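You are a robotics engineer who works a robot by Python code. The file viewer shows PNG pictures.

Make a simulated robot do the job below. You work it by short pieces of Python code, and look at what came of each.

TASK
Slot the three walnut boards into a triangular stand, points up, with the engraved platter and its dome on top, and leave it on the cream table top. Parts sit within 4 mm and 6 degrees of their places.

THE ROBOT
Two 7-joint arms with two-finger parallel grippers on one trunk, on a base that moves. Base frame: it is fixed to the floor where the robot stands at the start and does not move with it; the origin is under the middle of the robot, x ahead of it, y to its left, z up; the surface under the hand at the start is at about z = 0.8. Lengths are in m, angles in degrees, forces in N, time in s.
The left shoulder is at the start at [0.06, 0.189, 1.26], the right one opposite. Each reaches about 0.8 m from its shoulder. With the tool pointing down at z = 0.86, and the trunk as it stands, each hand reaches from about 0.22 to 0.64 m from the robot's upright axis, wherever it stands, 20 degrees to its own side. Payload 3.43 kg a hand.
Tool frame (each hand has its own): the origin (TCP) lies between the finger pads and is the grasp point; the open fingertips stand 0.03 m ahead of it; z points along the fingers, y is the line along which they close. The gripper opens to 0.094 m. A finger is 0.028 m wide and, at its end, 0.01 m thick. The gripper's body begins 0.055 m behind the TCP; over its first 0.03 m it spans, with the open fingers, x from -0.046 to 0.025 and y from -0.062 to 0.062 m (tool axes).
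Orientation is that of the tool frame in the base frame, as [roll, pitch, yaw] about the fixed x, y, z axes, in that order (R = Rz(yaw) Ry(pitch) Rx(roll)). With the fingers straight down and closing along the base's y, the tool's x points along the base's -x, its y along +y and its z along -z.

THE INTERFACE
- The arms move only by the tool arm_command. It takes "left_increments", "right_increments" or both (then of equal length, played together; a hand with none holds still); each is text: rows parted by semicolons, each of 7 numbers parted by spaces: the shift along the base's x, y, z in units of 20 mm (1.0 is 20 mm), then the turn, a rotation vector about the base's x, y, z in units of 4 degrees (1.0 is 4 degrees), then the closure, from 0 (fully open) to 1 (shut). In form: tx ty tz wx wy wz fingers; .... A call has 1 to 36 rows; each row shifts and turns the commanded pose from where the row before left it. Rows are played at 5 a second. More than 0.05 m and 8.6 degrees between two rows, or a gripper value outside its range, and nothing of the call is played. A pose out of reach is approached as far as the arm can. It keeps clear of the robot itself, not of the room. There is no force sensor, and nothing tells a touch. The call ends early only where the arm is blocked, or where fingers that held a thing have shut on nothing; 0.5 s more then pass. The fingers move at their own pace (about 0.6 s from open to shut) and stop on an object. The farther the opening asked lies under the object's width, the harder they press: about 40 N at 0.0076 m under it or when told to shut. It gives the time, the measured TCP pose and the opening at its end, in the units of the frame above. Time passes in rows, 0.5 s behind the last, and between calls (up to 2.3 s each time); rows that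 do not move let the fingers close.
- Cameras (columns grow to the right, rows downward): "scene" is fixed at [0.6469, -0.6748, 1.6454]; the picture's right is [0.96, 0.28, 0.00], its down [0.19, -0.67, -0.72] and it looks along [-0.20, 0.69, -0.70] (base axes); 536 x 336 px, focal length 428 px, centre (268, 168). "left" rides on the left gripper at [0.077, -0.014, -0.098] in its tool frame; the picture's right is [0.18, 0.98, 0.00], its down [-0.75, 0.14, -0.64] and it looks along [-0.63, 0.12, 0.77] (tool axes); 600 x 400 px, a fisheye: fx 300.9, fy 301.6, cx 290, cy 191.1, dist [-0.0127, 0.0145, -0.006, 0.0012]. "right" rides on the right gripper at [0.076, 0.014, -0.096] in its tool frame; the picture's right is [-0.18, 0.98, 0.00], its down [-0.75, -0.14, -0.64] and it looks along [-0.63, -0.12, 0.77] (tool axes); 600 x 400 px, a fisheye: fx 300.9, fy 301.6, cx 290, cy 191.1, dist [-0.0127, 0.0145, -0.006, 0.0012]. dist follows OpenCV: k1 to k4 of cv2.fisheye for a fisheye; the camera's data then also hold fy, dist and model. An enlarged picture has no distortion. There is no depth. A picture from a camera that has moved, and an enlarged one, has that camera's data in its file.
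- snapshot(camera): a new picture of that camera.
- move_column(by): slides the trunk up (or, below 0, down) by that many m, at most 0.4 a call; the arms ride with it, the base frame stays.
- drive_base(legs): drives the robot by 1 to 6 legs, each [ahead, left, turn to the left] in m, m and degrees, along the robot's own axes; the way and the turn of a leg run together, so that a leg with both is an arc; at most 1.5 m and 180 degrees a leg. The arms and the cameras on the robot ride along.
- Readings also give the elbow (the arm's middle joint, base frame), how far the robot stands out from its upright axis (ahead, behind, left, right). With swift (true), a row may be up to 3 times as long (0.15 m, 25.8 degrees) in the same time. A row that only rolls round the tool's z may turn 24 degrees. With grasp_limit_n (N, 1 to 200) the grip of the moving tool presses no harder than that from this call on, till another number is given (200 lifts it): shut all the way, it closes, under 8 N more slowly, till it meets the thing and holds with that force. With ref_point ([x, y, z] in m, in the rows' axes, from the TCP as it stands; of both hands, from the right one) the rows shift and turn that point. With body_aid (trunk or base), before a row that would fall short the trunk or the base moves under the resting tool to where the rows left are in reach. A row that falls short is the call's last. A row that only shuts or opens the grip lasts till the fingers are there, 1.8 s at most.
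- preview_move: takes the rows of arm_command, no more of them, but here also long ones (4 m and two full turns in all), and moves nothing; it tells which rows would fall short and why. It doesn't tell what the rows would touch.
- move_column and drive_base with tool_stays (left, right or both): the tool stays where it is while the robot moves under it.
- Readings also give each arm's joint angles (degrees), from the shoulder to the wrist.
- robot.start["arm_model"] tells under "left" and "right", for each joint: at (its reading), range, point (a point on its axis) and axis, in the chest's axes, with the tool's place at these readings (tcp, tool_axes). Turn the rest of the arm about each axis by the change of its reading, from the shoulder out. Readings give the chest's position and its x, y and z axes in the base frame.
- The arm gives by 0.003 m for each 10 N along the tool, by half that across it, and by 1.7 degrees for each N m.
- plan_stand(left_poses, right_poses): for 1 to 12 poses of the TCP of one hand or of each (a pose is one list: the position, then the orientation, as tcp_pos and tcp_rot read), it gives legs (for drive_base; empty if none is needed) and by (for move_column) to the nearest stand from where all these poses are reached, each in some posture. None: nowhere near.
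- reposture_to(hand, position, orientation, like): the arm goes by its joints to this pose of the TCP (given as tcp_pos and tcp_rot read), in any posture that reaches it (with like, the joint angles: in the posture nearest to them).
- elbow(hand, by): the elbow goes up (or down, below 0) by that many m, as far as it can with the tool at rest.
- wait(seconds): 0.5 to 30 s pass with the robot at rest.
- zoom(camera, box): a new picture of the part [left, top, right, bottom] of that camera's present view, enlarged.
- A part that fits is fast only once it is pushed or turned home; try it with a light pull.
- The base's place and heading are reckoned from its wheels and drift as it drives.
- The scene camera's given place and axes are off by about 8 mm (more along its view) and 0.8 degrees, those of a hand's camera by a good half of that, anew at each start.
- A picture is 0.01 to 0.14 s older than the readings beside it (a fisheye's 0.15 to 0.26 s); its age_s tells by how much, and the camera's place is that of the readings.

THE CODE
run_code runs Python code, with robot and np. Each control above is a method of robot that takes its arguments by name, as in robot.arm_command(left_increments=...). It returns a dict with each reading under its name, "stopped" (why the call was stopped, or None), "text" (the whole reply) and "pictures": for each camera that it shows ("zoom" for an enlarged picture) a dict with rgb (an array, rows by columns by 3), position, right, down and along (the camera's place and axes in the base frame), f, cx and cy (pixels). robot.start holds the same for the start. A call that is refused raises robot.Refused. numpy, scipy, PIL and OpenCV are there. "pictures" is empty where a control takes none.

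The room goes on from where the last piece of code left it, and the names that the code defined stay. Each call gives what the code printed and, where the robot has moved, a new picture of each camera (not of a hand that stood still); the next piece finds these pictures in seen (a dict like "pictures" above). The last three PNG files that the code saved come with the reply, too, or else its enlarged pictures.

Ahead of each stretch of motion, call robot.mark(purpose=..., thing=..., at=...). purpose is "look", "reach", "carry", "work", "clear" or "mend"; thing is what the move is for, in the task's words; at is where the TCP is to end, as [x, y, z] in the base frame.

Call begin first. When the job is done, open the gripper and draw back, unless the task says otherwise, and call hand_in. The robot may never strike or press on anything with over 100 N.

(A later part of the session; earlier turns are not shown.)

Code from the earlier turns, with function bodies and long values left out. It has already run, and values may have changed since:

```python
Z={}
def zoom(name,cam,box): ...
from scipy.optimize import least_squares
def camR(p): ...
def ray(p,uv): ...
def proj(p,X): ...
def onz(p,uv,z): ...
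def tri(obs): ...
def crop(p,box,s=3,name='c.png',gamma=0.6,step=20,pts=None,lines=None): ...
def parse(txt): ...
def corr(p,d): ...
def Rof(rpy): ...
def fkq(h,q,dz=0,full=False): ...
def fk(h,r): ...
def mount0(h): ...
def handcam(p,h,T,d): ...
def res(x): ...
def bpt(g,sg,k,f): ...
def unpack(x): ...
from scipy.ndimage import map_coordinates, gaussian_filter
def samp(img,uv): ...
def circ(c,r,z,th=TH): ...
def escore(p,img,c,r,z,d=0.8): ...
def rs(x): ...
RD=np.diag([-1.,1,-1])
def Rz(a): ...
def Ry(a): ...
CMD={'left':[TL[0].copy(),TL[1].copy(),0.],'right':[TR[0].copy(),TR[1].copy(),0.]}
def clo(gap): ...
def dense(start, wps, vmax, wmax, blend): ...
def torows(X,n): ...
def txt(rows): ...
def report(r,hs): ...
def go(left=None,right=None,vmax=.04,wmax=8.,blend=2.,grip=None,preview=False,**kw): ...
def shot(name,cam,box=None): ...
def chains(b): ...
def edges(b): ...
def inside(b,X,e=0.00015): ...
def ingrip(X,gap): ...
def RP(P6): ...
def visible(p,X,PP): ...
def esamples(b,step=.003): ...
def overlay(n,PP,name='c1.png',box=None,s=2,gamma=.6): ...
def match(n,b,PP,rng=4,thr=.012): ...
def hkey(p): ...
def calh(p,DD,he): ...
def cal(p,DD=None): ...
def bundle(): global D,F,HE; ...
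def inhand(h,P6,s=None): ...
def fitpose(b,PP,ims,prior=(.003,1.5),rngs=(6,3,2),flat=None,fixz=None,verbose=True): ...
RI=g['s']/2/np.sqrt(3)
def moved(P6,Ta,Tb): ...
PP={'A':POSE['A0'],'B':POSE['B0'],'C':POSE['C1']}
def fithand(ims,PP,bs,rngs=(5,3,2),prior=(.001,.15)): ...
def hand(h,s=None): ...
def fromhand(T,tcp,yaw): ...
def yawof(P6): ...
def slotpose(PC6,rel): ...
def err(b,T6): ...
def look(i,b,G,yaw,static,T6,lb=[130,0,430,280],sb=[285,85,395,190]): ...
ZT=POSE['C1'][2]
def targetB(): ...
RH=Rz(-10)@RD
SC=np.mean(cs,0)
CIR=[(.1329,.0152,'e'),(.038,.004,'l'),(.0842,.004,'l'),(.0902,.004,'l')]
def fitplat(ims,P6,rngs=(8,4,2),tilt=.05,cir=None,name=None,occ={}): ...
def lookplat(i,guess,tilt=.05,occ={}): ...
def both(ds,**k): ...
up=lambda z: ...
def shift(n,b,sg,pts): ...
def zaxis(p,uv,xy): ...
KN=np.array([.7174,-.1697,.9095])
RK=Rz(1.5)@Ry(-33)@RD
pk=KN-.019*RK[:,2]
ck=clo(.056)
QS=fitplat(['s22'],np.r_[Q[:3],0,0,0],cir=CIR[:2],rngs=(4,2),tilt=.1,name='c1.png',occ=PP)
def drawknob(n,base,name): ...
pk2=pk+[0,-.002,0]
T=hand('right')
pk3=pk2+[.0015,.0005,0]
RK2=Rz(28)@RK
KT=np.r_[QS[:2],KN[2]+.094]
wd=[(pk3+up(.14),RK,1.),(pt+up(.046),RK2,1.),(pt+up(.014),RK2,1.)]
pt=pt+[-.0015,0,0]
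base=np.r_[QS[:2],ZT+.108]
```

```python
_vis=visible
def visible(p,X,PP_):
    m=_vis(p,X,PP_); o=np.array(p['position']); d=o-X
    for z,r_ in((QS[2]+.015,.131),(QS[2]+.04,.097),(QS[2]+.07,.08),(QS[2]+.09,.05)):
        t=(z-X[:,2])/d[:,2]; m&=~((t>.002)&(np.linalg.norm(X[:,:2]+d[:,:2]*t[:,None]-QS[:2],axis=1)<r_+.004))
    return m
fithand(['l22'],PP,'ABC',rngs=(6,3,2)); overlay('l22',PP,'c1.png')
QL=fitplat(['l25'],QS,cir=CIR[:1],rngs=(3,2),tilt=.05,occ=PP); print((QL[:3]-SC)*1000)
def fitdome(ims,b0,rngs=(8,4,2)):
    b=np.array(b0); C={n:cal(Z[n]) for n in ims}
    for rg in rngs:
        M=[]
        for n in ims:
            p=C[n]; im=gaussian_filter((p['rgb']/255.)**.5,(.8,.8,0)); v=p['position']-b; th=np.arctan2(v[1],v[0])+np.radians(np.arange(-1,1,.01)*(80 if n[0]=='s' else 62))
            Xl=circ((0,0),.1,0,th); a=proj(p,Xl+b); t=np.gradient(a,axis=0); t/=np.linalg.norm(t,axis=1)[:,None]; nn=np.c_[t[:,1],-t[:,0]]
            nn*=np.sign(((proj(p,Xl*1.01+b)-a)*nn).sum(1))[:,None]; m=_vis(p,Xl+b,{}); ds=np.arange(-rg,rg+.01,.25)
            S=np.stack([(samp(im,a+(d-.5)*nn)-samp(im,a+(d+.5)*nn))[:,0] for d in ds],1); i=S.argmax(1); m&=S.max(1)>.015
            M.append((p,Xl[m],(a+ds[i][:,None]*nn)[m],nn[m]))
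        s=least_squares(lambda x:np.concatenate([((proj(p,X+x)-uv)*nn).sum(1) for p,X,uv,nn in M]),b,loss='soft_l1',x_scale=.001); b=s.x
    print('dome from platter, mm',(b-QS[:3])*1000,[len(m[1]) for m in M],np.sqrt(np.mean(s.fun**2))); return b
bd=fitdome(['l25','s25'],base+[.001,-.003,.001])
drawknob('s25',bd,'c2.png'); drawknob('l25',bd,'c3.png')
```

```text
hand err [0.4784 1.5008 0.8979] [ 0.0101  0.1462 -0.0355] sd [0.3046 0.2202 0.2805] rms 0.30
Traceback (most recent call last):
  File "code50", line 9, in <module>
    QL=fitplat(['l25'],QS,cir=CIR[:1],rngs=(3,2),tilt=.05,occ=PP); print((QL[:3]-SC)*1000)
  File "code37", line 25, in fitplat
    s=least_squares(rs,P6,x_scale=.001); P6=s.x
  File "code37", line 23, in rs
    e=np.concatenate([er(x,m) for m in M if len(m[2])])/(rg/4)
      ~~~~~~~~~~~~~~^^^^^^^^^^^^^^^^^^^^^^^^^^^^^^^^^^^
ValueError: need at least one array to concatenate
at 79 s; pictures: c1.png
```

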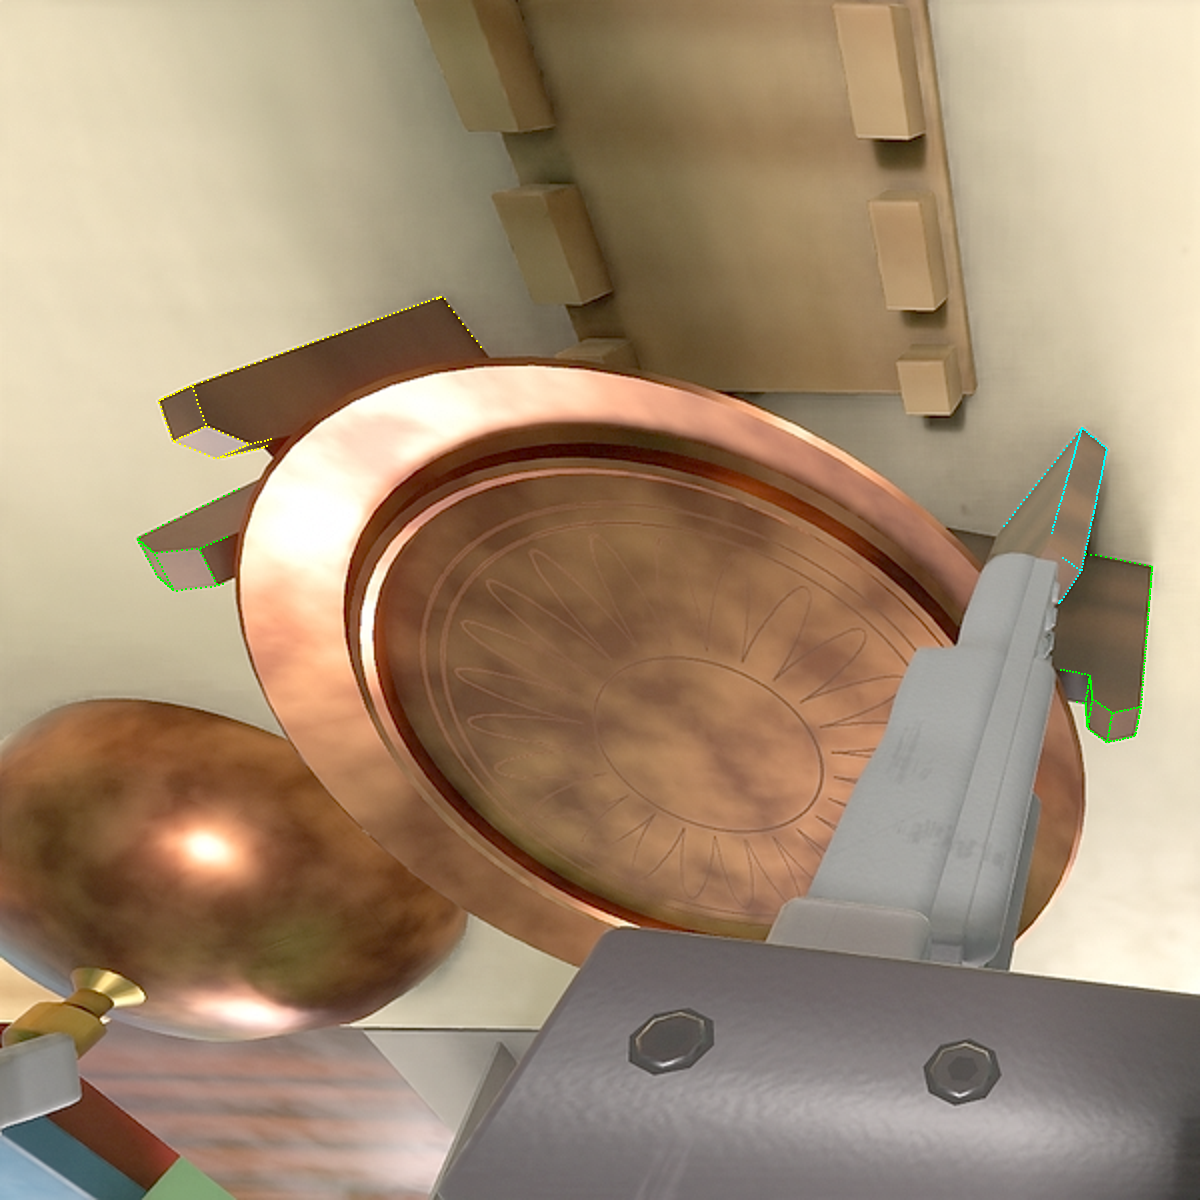

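```python
vis_top=visible; visible=_vis
QL=fitplat(['l22','s22'],QS,cir=CIR[:2],rngs=(2,1.5),tilt=.05,occ=PP); print((QL[:3]-SC)*1000)
def fitdome(ims,b0,rngs=(8,4,2)):
    b=np.array(b0); C={n:cal(Z[n]) for n in ims}
    for rg in rngs:
        M=[]
        for n in ims:
            p=C[n]; im=gaussian_filter((p['rgb']/255.)**.5,(.8,.8,0)); v=p['position']-b; th=np.arctan2(v[1],v[0])+np.radians(np.arange(-1,1,.01)*(80 if n[0]=='s' else 62))
            Xl=circ((0,0),.1,0,th); a=proj(p,Xl+b); t=np.gradient(a,axis=0); t/=np.linalg.norm(t,axis=1)[:,None]; nn=np.c_[t[:,1],-t[:,0]]
            nn*=np.sign(((proj(p,Xl*1.01+b)-a)*nn).sum(1))[:,None]; m=_vis(p,Xl+b,{}); ds=np.arange(-rg,rg+.01,.25)
            S=np.stack([(samp(im,a+(d-.5)*nn)-samp(im,a+(d+.5)*nn))[:,0] for d in ds],1); i=S.argmax(1); m&=S.max(1)>.015
            M.append((p,Xl[m],(a+ds[i][:,None]*nn)[m],nn[m]))
        s=least_squares(lambda x:np.concatenate([((proj(p,X+x)-uv)*nn).sum(1) for p,X,uv,nn in M]),b,loss='soft_l1',x_scale=.001); b=s.x
    print('dome from platter, mm',(b-QL[:3])*1000,[len(m[1]) for m in M],np.sqrt(np.mean(s.fun**2))); return b
bd=fitdome(['l25','s25'],base+[.001,-.003,.001])
drawknob('s25',bd,'c2.png'); drawknob('l25',bd,'c3.png')
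```

```text
['l22', 's22'] [0.5712 0.1475 0.8905] [-0.0023  0.0177] rms 0.21 [(0.1329, 146, 0.07), (0.038, 159, -0.06), (0.1329, 151, -0.02)]
[ 0.969   0.8208 89.6525]
dome from platter, mm [-0.1935 -4.5535 18.8162] [115, 200] 0.7058410712639033
at 79 s; pictures: c2.png, c3.png
```

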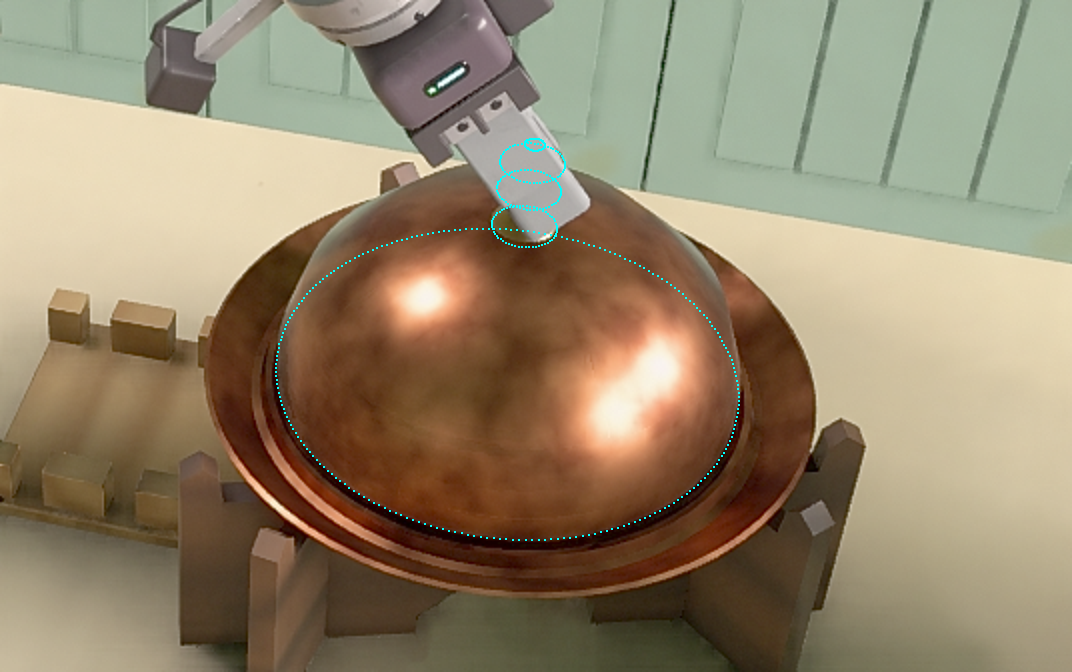

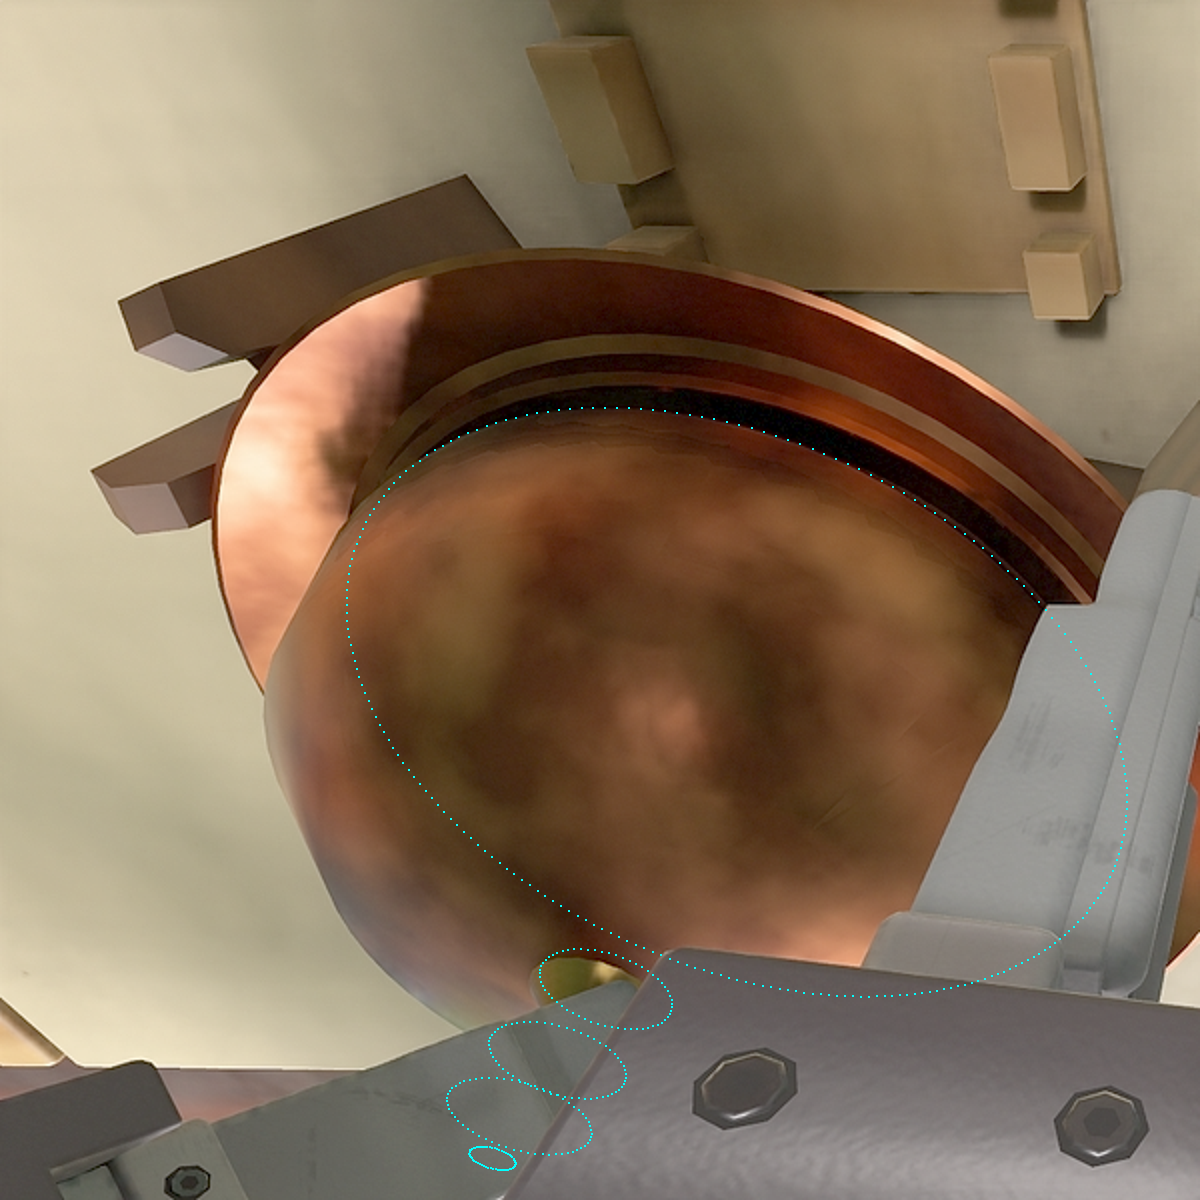

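```python
pt2=pt+[0,.004,0]
r=go(right=[(pt2+up(.0095),RK2,1.)],vmax=.003,blend=1.5)
shot('s26','scene',[270,90,395,205]); shot('l26','left',[40,60,240,260])
bd=fitdome(['l26','s26'],bd+[0,.004,-.0045],rngs=(5,3,2))
drawknob('s26',bd,'c2.png'); drawknob('l26',bd,'c3.png')
```

```text
4 rows
t 80.0 stopped None trunk [-0.833, 0.157]
right cmd [0.5627 0.1453 1.0289] fk-cmd mm [-1.1742 -2.8937  1.8898] rot [-0.2497 -0.0839 -0.3287] read-cmd [ 0.3832 -2.1286 -1.1347] [-0.3908  0.009  -0.3173] gap 0.0249 [-34.5, 50.8, 19.7, 67.9, -19.6, 9.3, 23.7]
dome from platter, mm [-1.2377  0.249  15.713 ] [113, 200] 0.6753020131042792
at 80 s; pictures: scene, right, c2.png, c3.png
```

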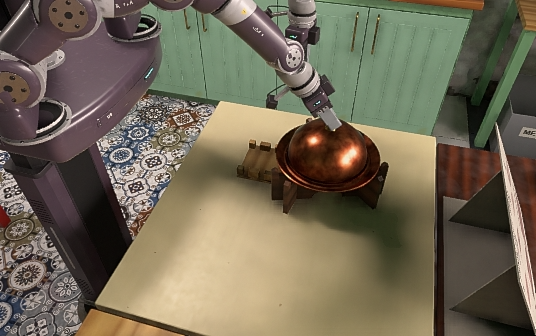

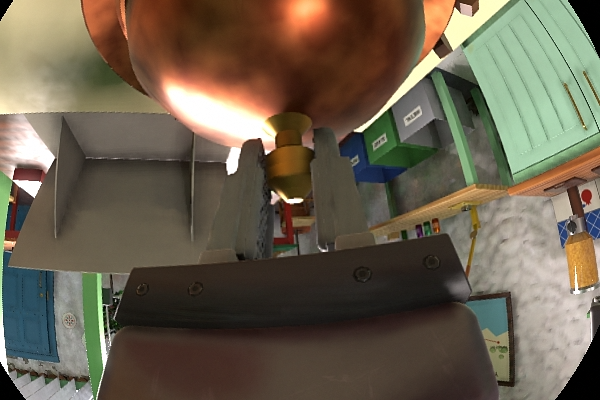

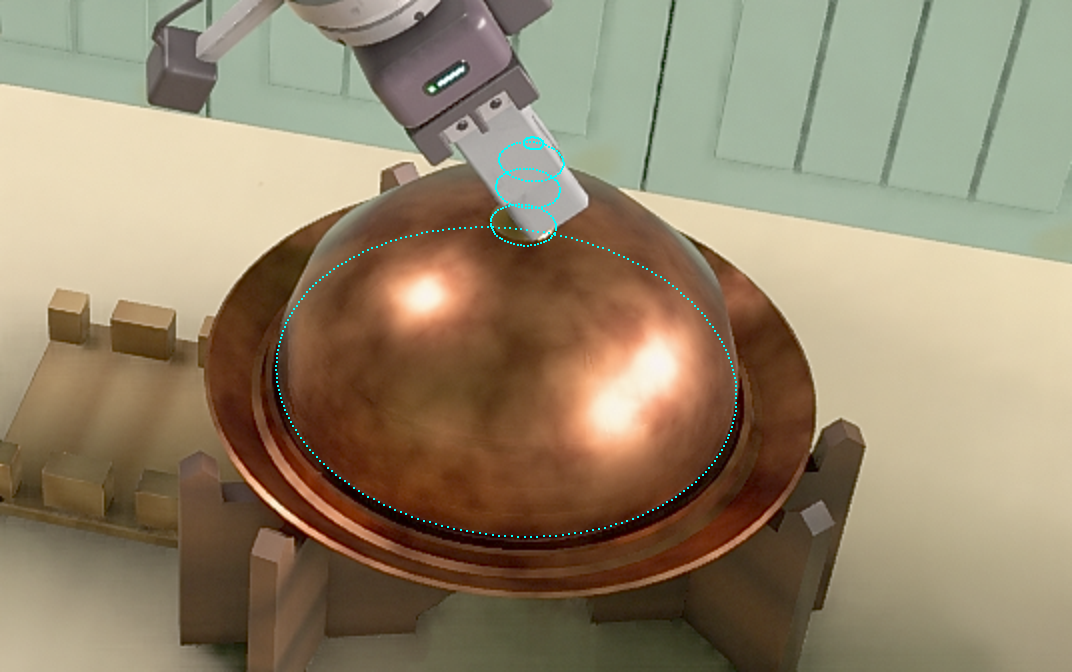

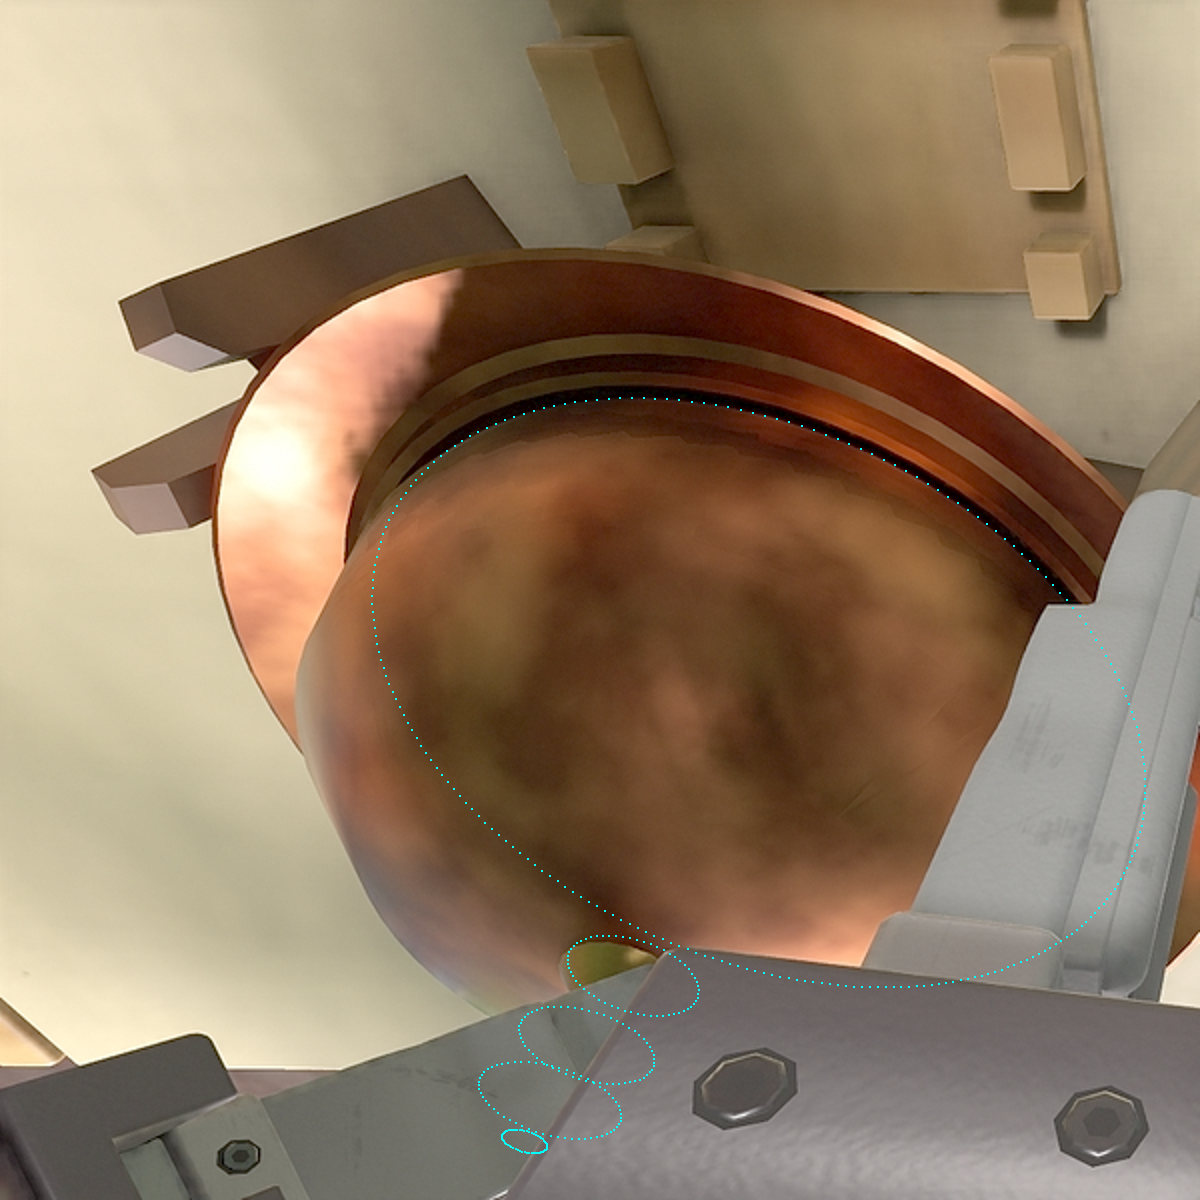

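```python
pt3=pt2+[.0006,0,-.0028]
r=go(right=[(pt2+[.0006,0,.006],RK2,1.),(pt3,RK2,1.)],vmax=.003,blend=1.5)
shot('s27','scene',[270,90,395,205]); shot('l27','left',[40,60,240,260]); shot('r27','right',[200,40,400,240])
seat=QL[:3]+up(.004)
drawknob('r27',seat,'c1.png'); drawknob('s27',seat,'c2.png'); drawknob('l27',seat,'c3.png')
```

```text
6 rows
t 81.8 stopped None trunk [-0.833, 0.157]
right cmd [0.5633 0.1453 1.0166] fk-cmd mm [-1.2988 -1.7328  2.9593] rot [ 0.0186 -0.0019  0.0539] read-cmd [ 2.2832 -0.8286  0.2653] [-0.0986  0.174   0.1   ] gap 0.0249 [-34.4, 52.6, 19.4, 67.3, -18.7, 8.2, 22.6]
at 82 s; pictures: scene, right, c1.png, c2.png, c3.png
```

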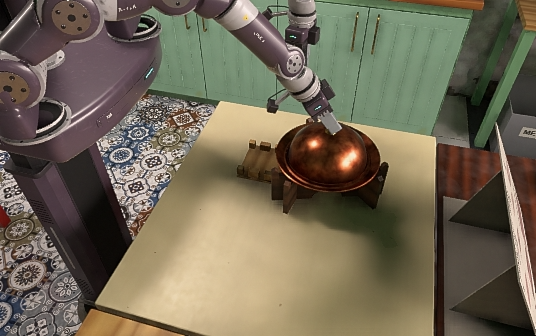

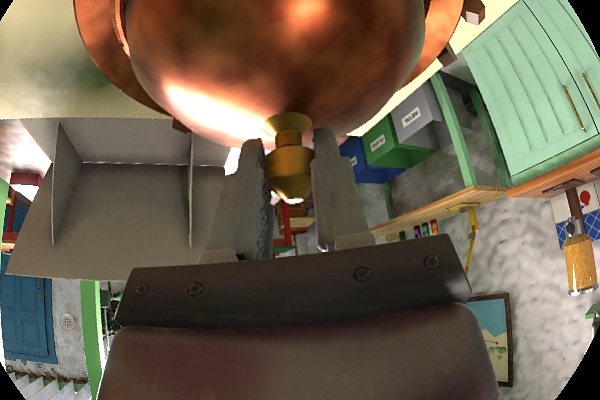

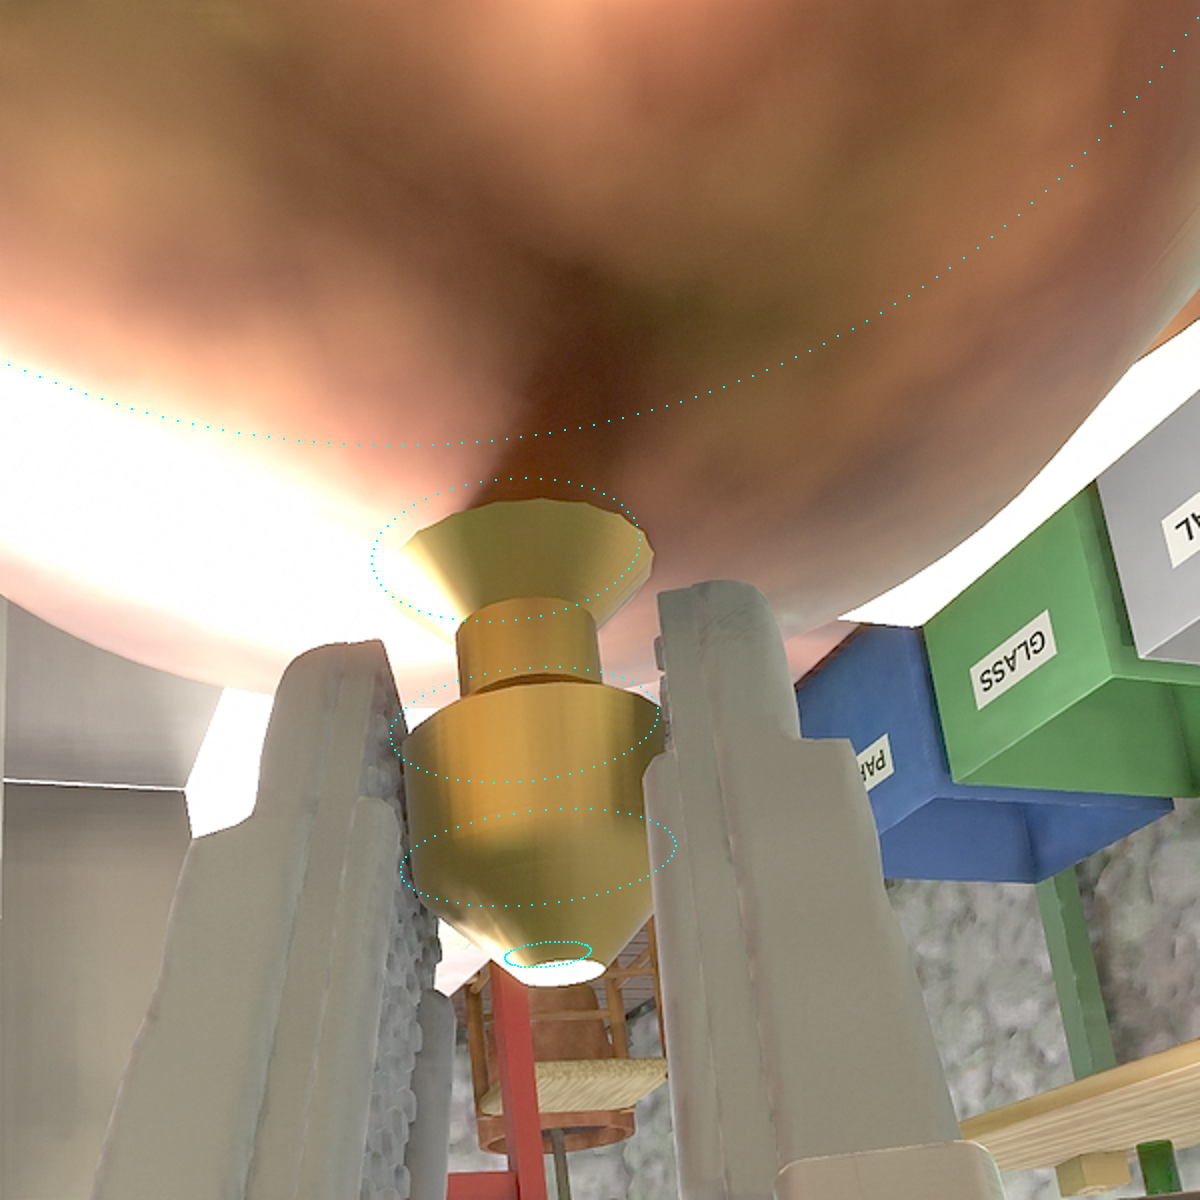

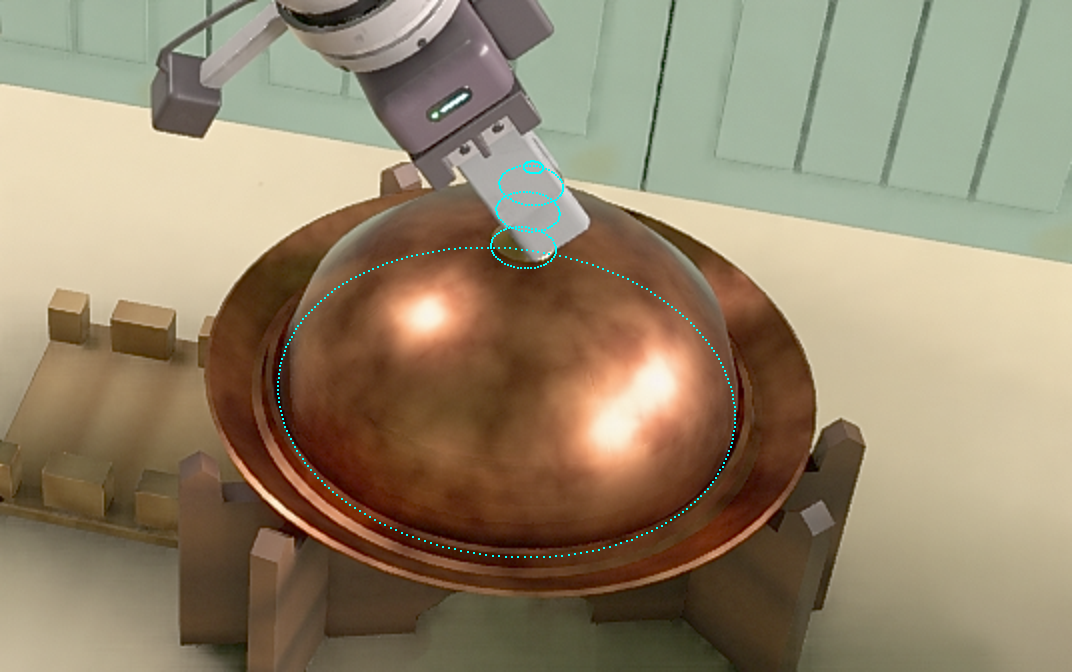

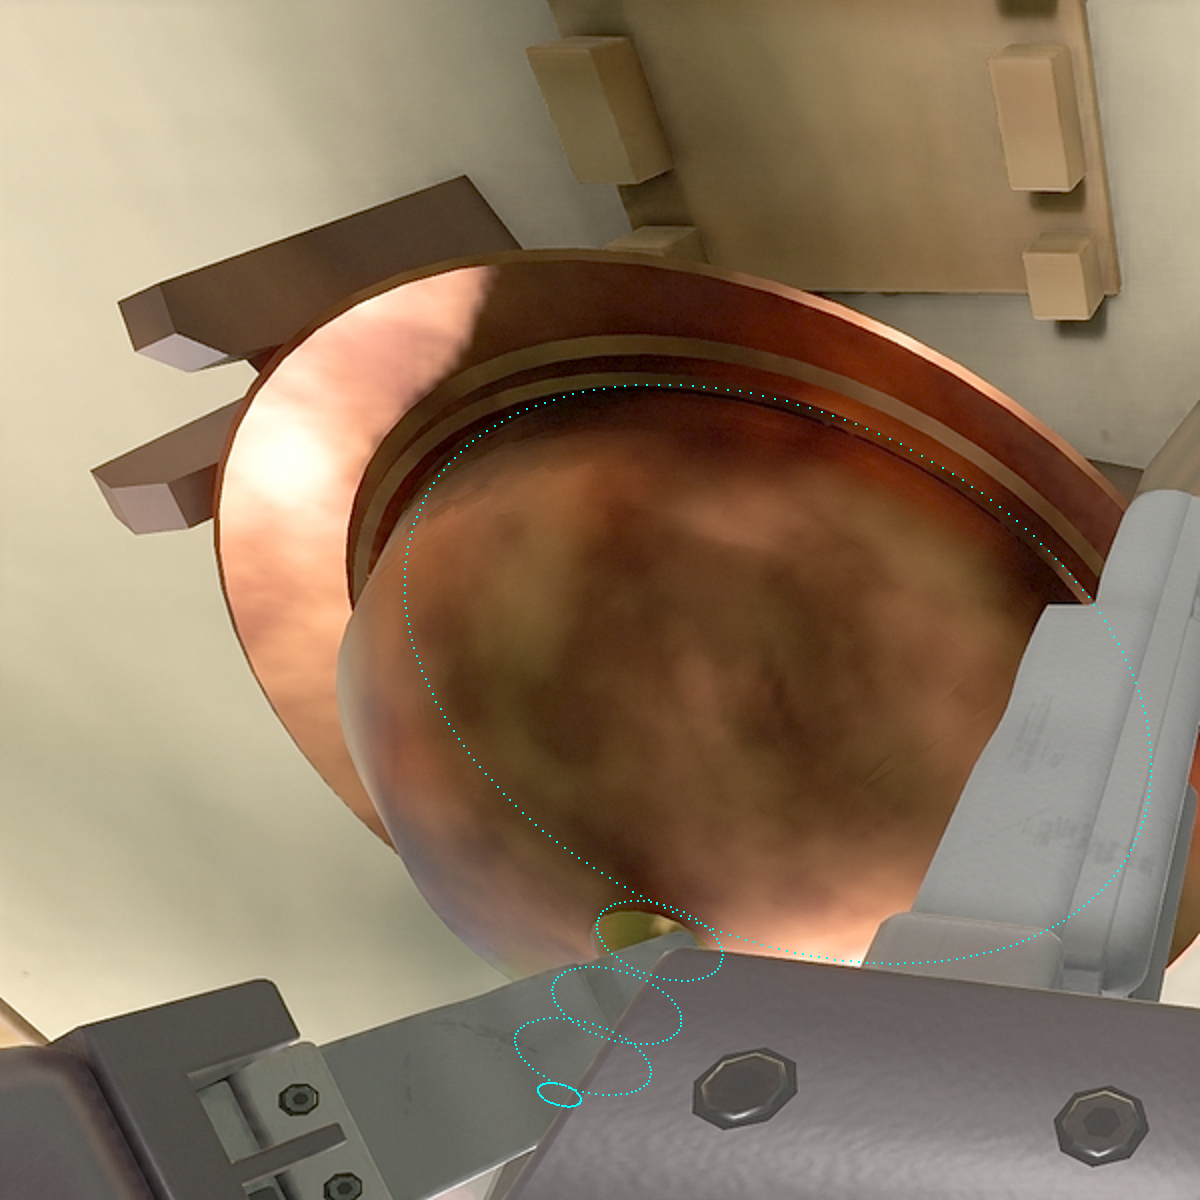

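```python
end=np.array([.45,-.08,1.12])
robot.mark(purpose='clear',thing='dome',at=end.tolist())
r=robot.arm_command(right_increments='0 0 0 0 0 0 %.3f'%clo(.06)); CMD['right'][2]=clo(.06); report(r,['right'])
r=go(right=[(pt3-.07*RK2[:,2],RK2,0.),(end,Rz(30)@Ry(-15)@RD,0.)],left=[(CMD['left'][0],RH,0.)],vmax=.03,blend=3)
shot('s28','scene',[265,95,400,215]); shot('l28','left',[40,60,260,280]); shot('r28','right',[270,60,520,310])
drawknob('r28',seat,'c1.png'); drawknob('s28',seat,'c2.png'); drawknob('l28',seat,'c3.png')
Qf=fitplat(['s28','l28'],QL,cir=CIR[:1],rngs=(3,2),tilt=.2,occ=PP); print('platter from stand',(Qf[:3]-SC)*1000)
visible=vis_top
for b in 'ABC': PP[b]=fitpose(b,PP,['s28','l28'],prior=(.001,.5),rngs=(3,2))
print(np.array([PP[b][:3]+RI*RP(PP[b])[:,0] for b in 'ABC']))
visible=_vis
```

```text
t 82.3 stopped None trunk [-0.833, 0.157]
right cmd [0.5633 0.1453 1.0166] fk-cmd mm [-1.5197 -0.6688  1.9646] rot [ 0.0122 -0.0119  0.1458] read-cmd [-0.0168  0.2714  0.0653] [-0.0985  0.1741 -0.    ] gap 0.06 [-34.5, 52.8, 19.4, 67.1, -18.8, 8.2, 22.7]
13 rows
t 85.4 stopped None trunk [-0.833, 0.157]
left cmd [0.45 0.32 1.06] fk-cmd mm [ 0.6702 -3.2623  0.5254] rot [-0.2258  0.1329  0.2489] read-cmd [ 1.2 -2.5 -2.1] [-0.3597  0.2658  0.2007] gap 0.0938 [18.2, 30.9, 21.3, 92.9, 0.3, 35.1, -28.2]
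right cmd [ 0.45 -0.08  1.12] fk-cmd mm [-2.1937 -1.9424  0.68  ] rot [-0.145  -0.0171 -0.0431] read-cmd [ 0.  -1.4 -0.7] [-0.1337  0.0381  0.1742] gap 0.0931 [-13.3, 16.1, 20.8, 108.0, 11.5, 21.1, -26.9]
['s28', 'l28'] [0.5715 0.1479 0.8905] [0.0407 0.0231] rms 0.28 [(0.1329, 284, -0.01), (0.1329, 163, -0.07)]
platter from stand [ 1.3024  1.2813 89.6343]
A ['s28', 'l28'] [184, 131] [0.6024 0.1842 0.8013] [   0.0432    0.1434 -130.4294] sd [0.1417 0.2101 0.1521] [0.0761 0.0803 0.0566] rms 0.31
B ['s28', 'l28'] [297, 105] [0.5868 0.1008 0.8006] [  0.0451  -0.019  110.0777] sd [0.1057 0.213  0.1481] [0.1352 0.0589 0.0623] rms 0.40
C ['s28', 'l28'] [151, 102] [0.5225 0.1553 0.8006] [ -0.0835   0.0961 -10.4715] sd [0.2915 0.3373 0.3917] [0.17   0.1114 0.1105] rms 0.38
[[0.5706 0.1468 0.8012]
 [0.57   0.1469 0.8006]
 [0.5708 0.1464 0.8005]]
at 85 s; pictures: scene, right, left, c1.png, c2.png, c3.png
```

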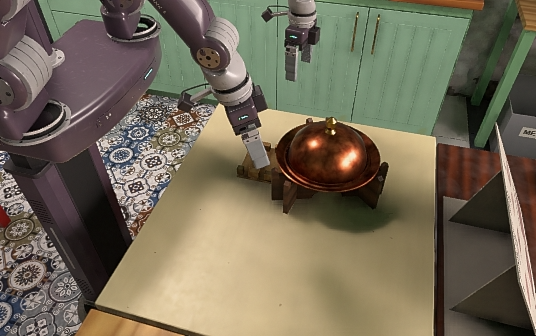

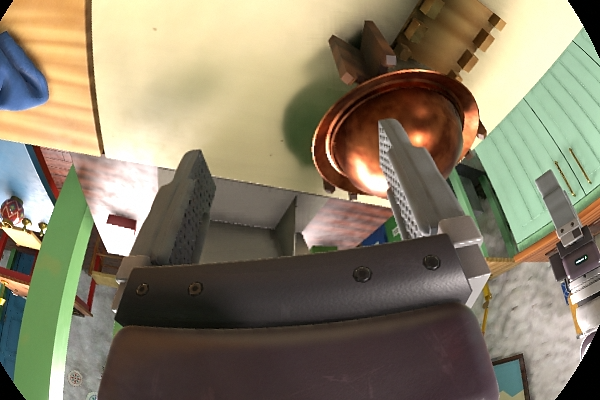

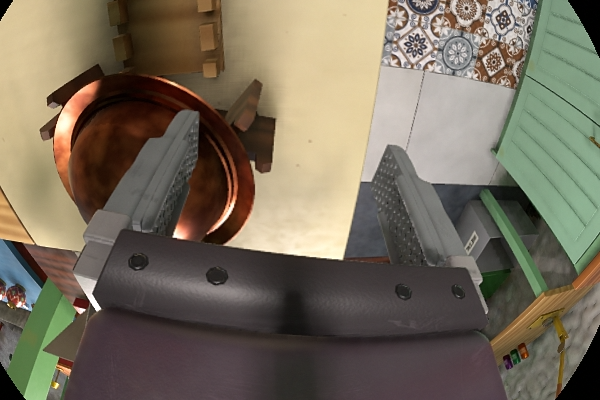

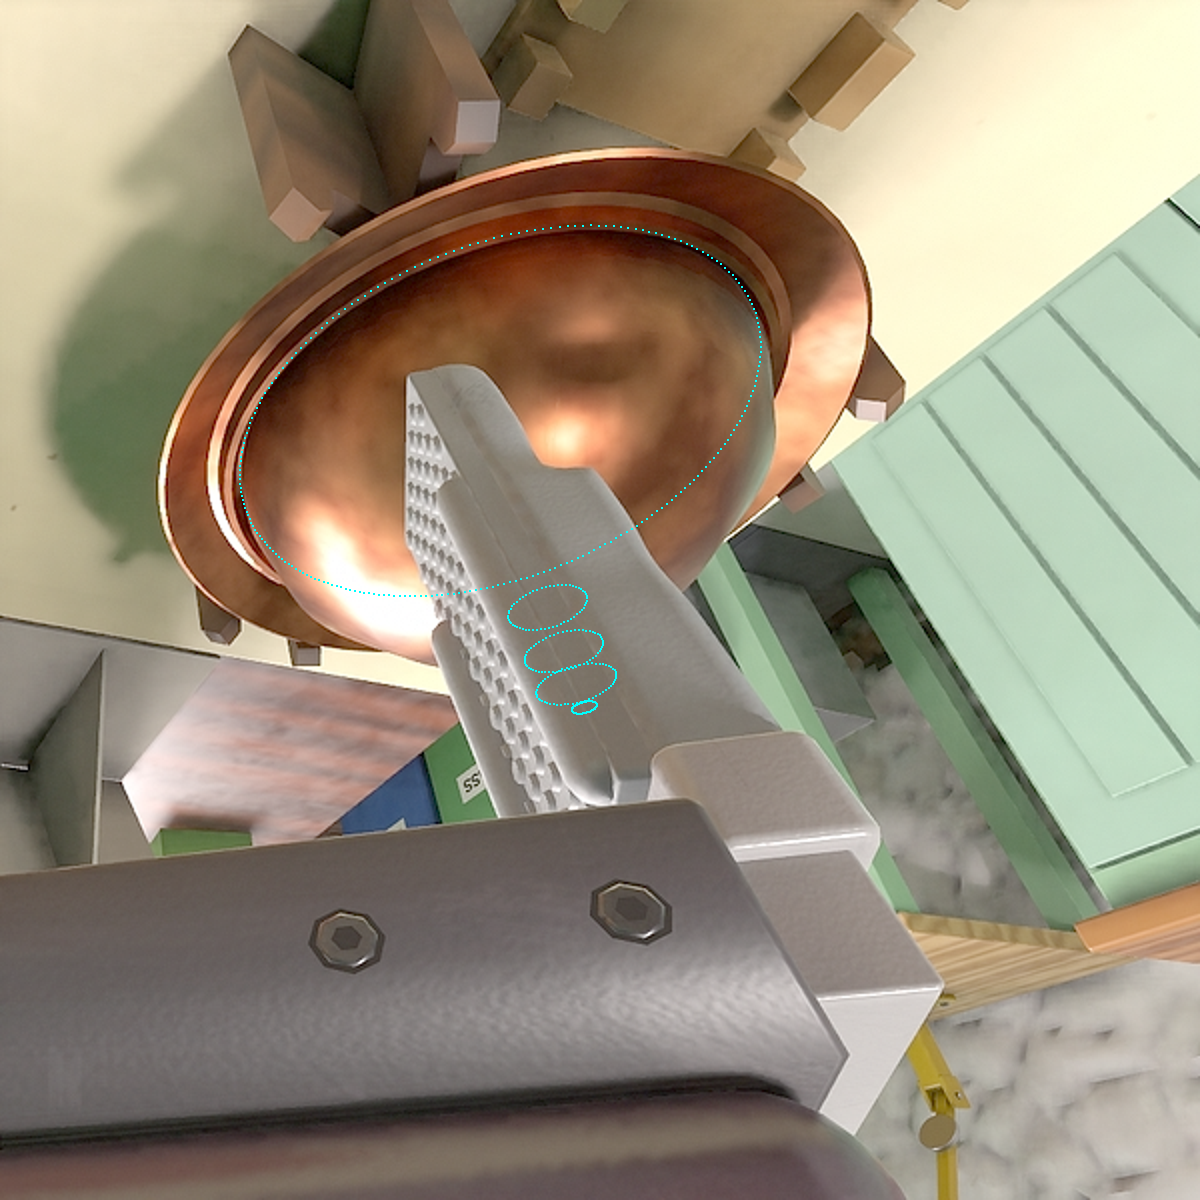

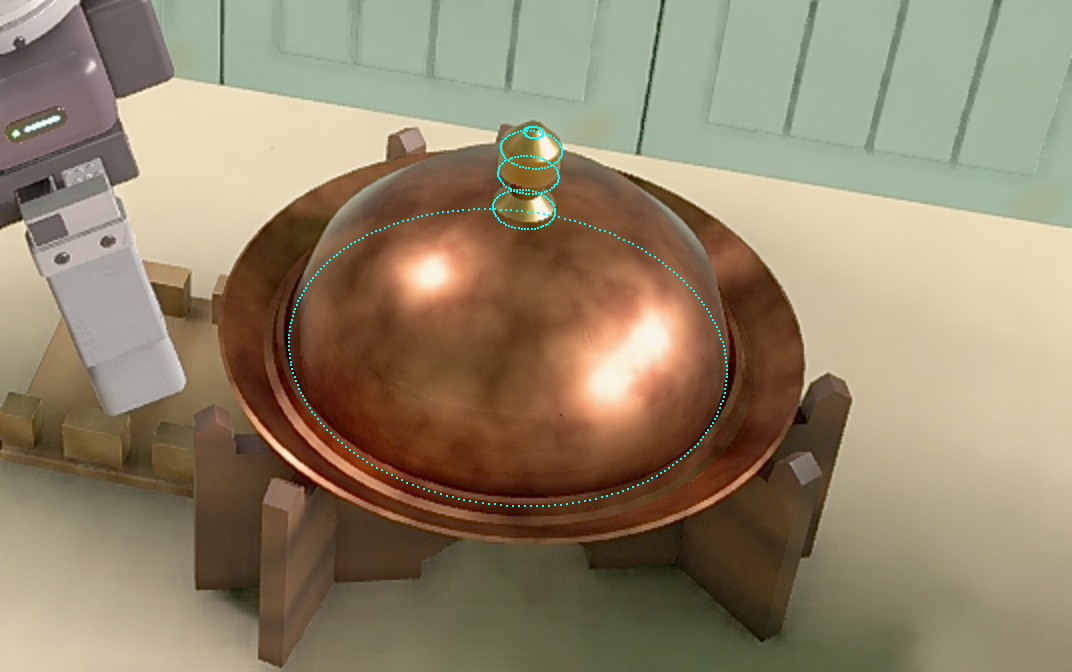

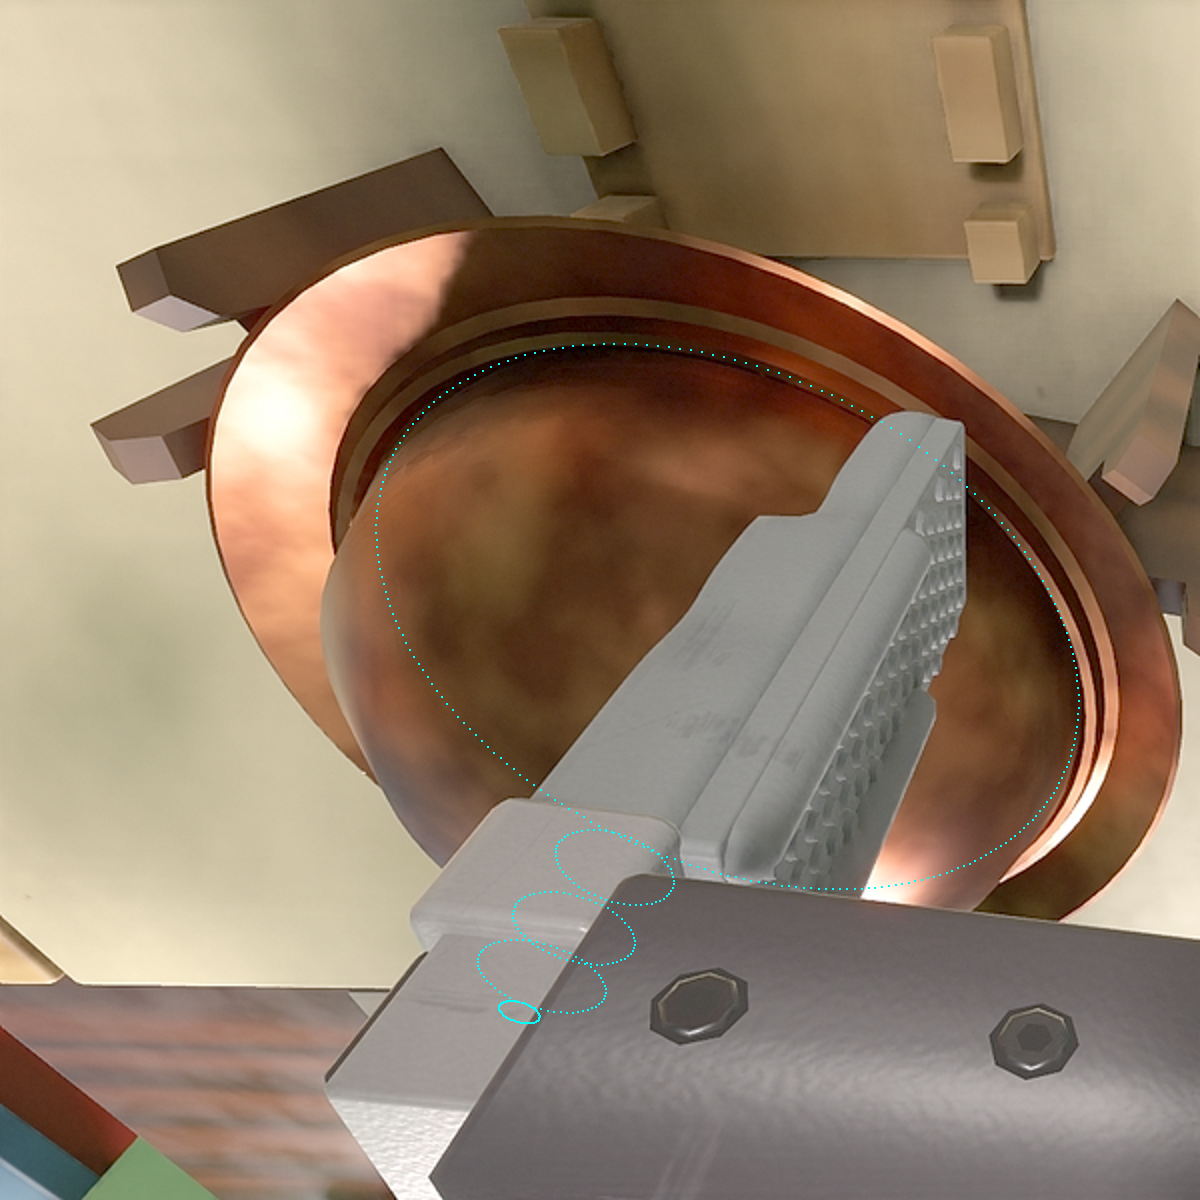

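```python
shot('l29','left',[195,165,265,245]); shot('r29','right',[305,120,385,200]); shot('s29','scene',[335,125,390,185])
for n,f in(('l29','c1.png'),('r29','c2.png'),('s29','c3.png')):
    H,W=Z[n]['rgb'].shape[:2]; crop(Z[n],(0,0,W,H),2 if n[0]=='s' else 1,f,step=0)
```

```text
at 85 s; pictures: c1.png, c2.png, c3.png
```

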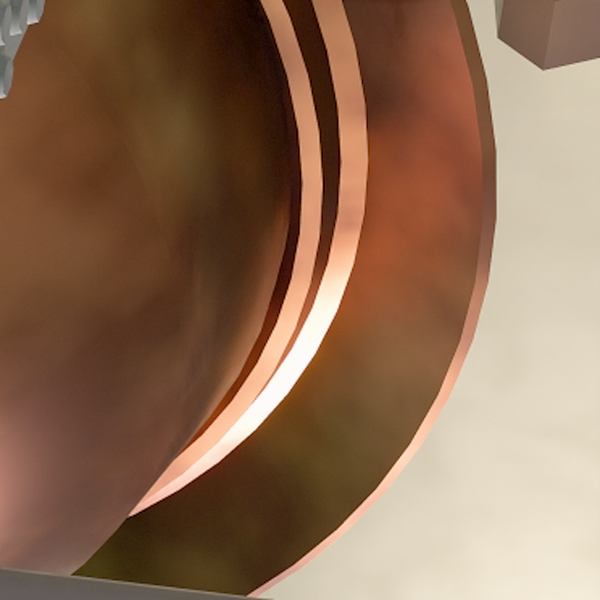

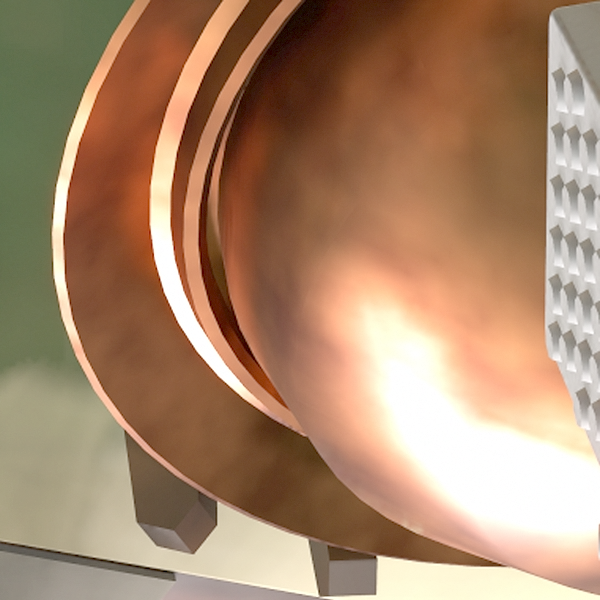

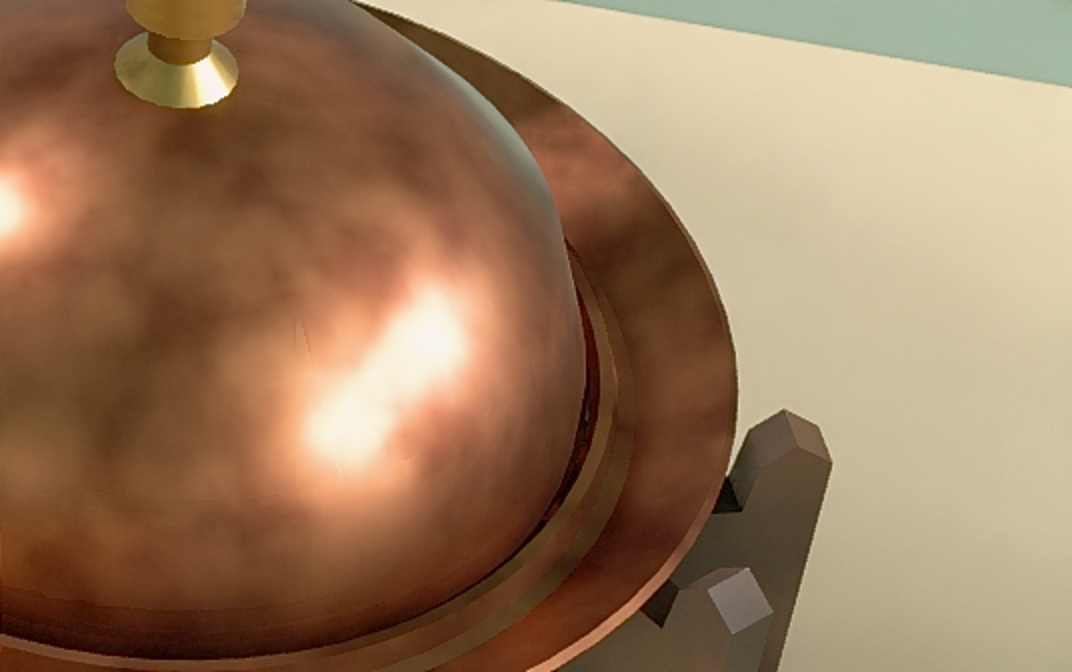

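Request:
hand_in()

```text
Handed in.
```

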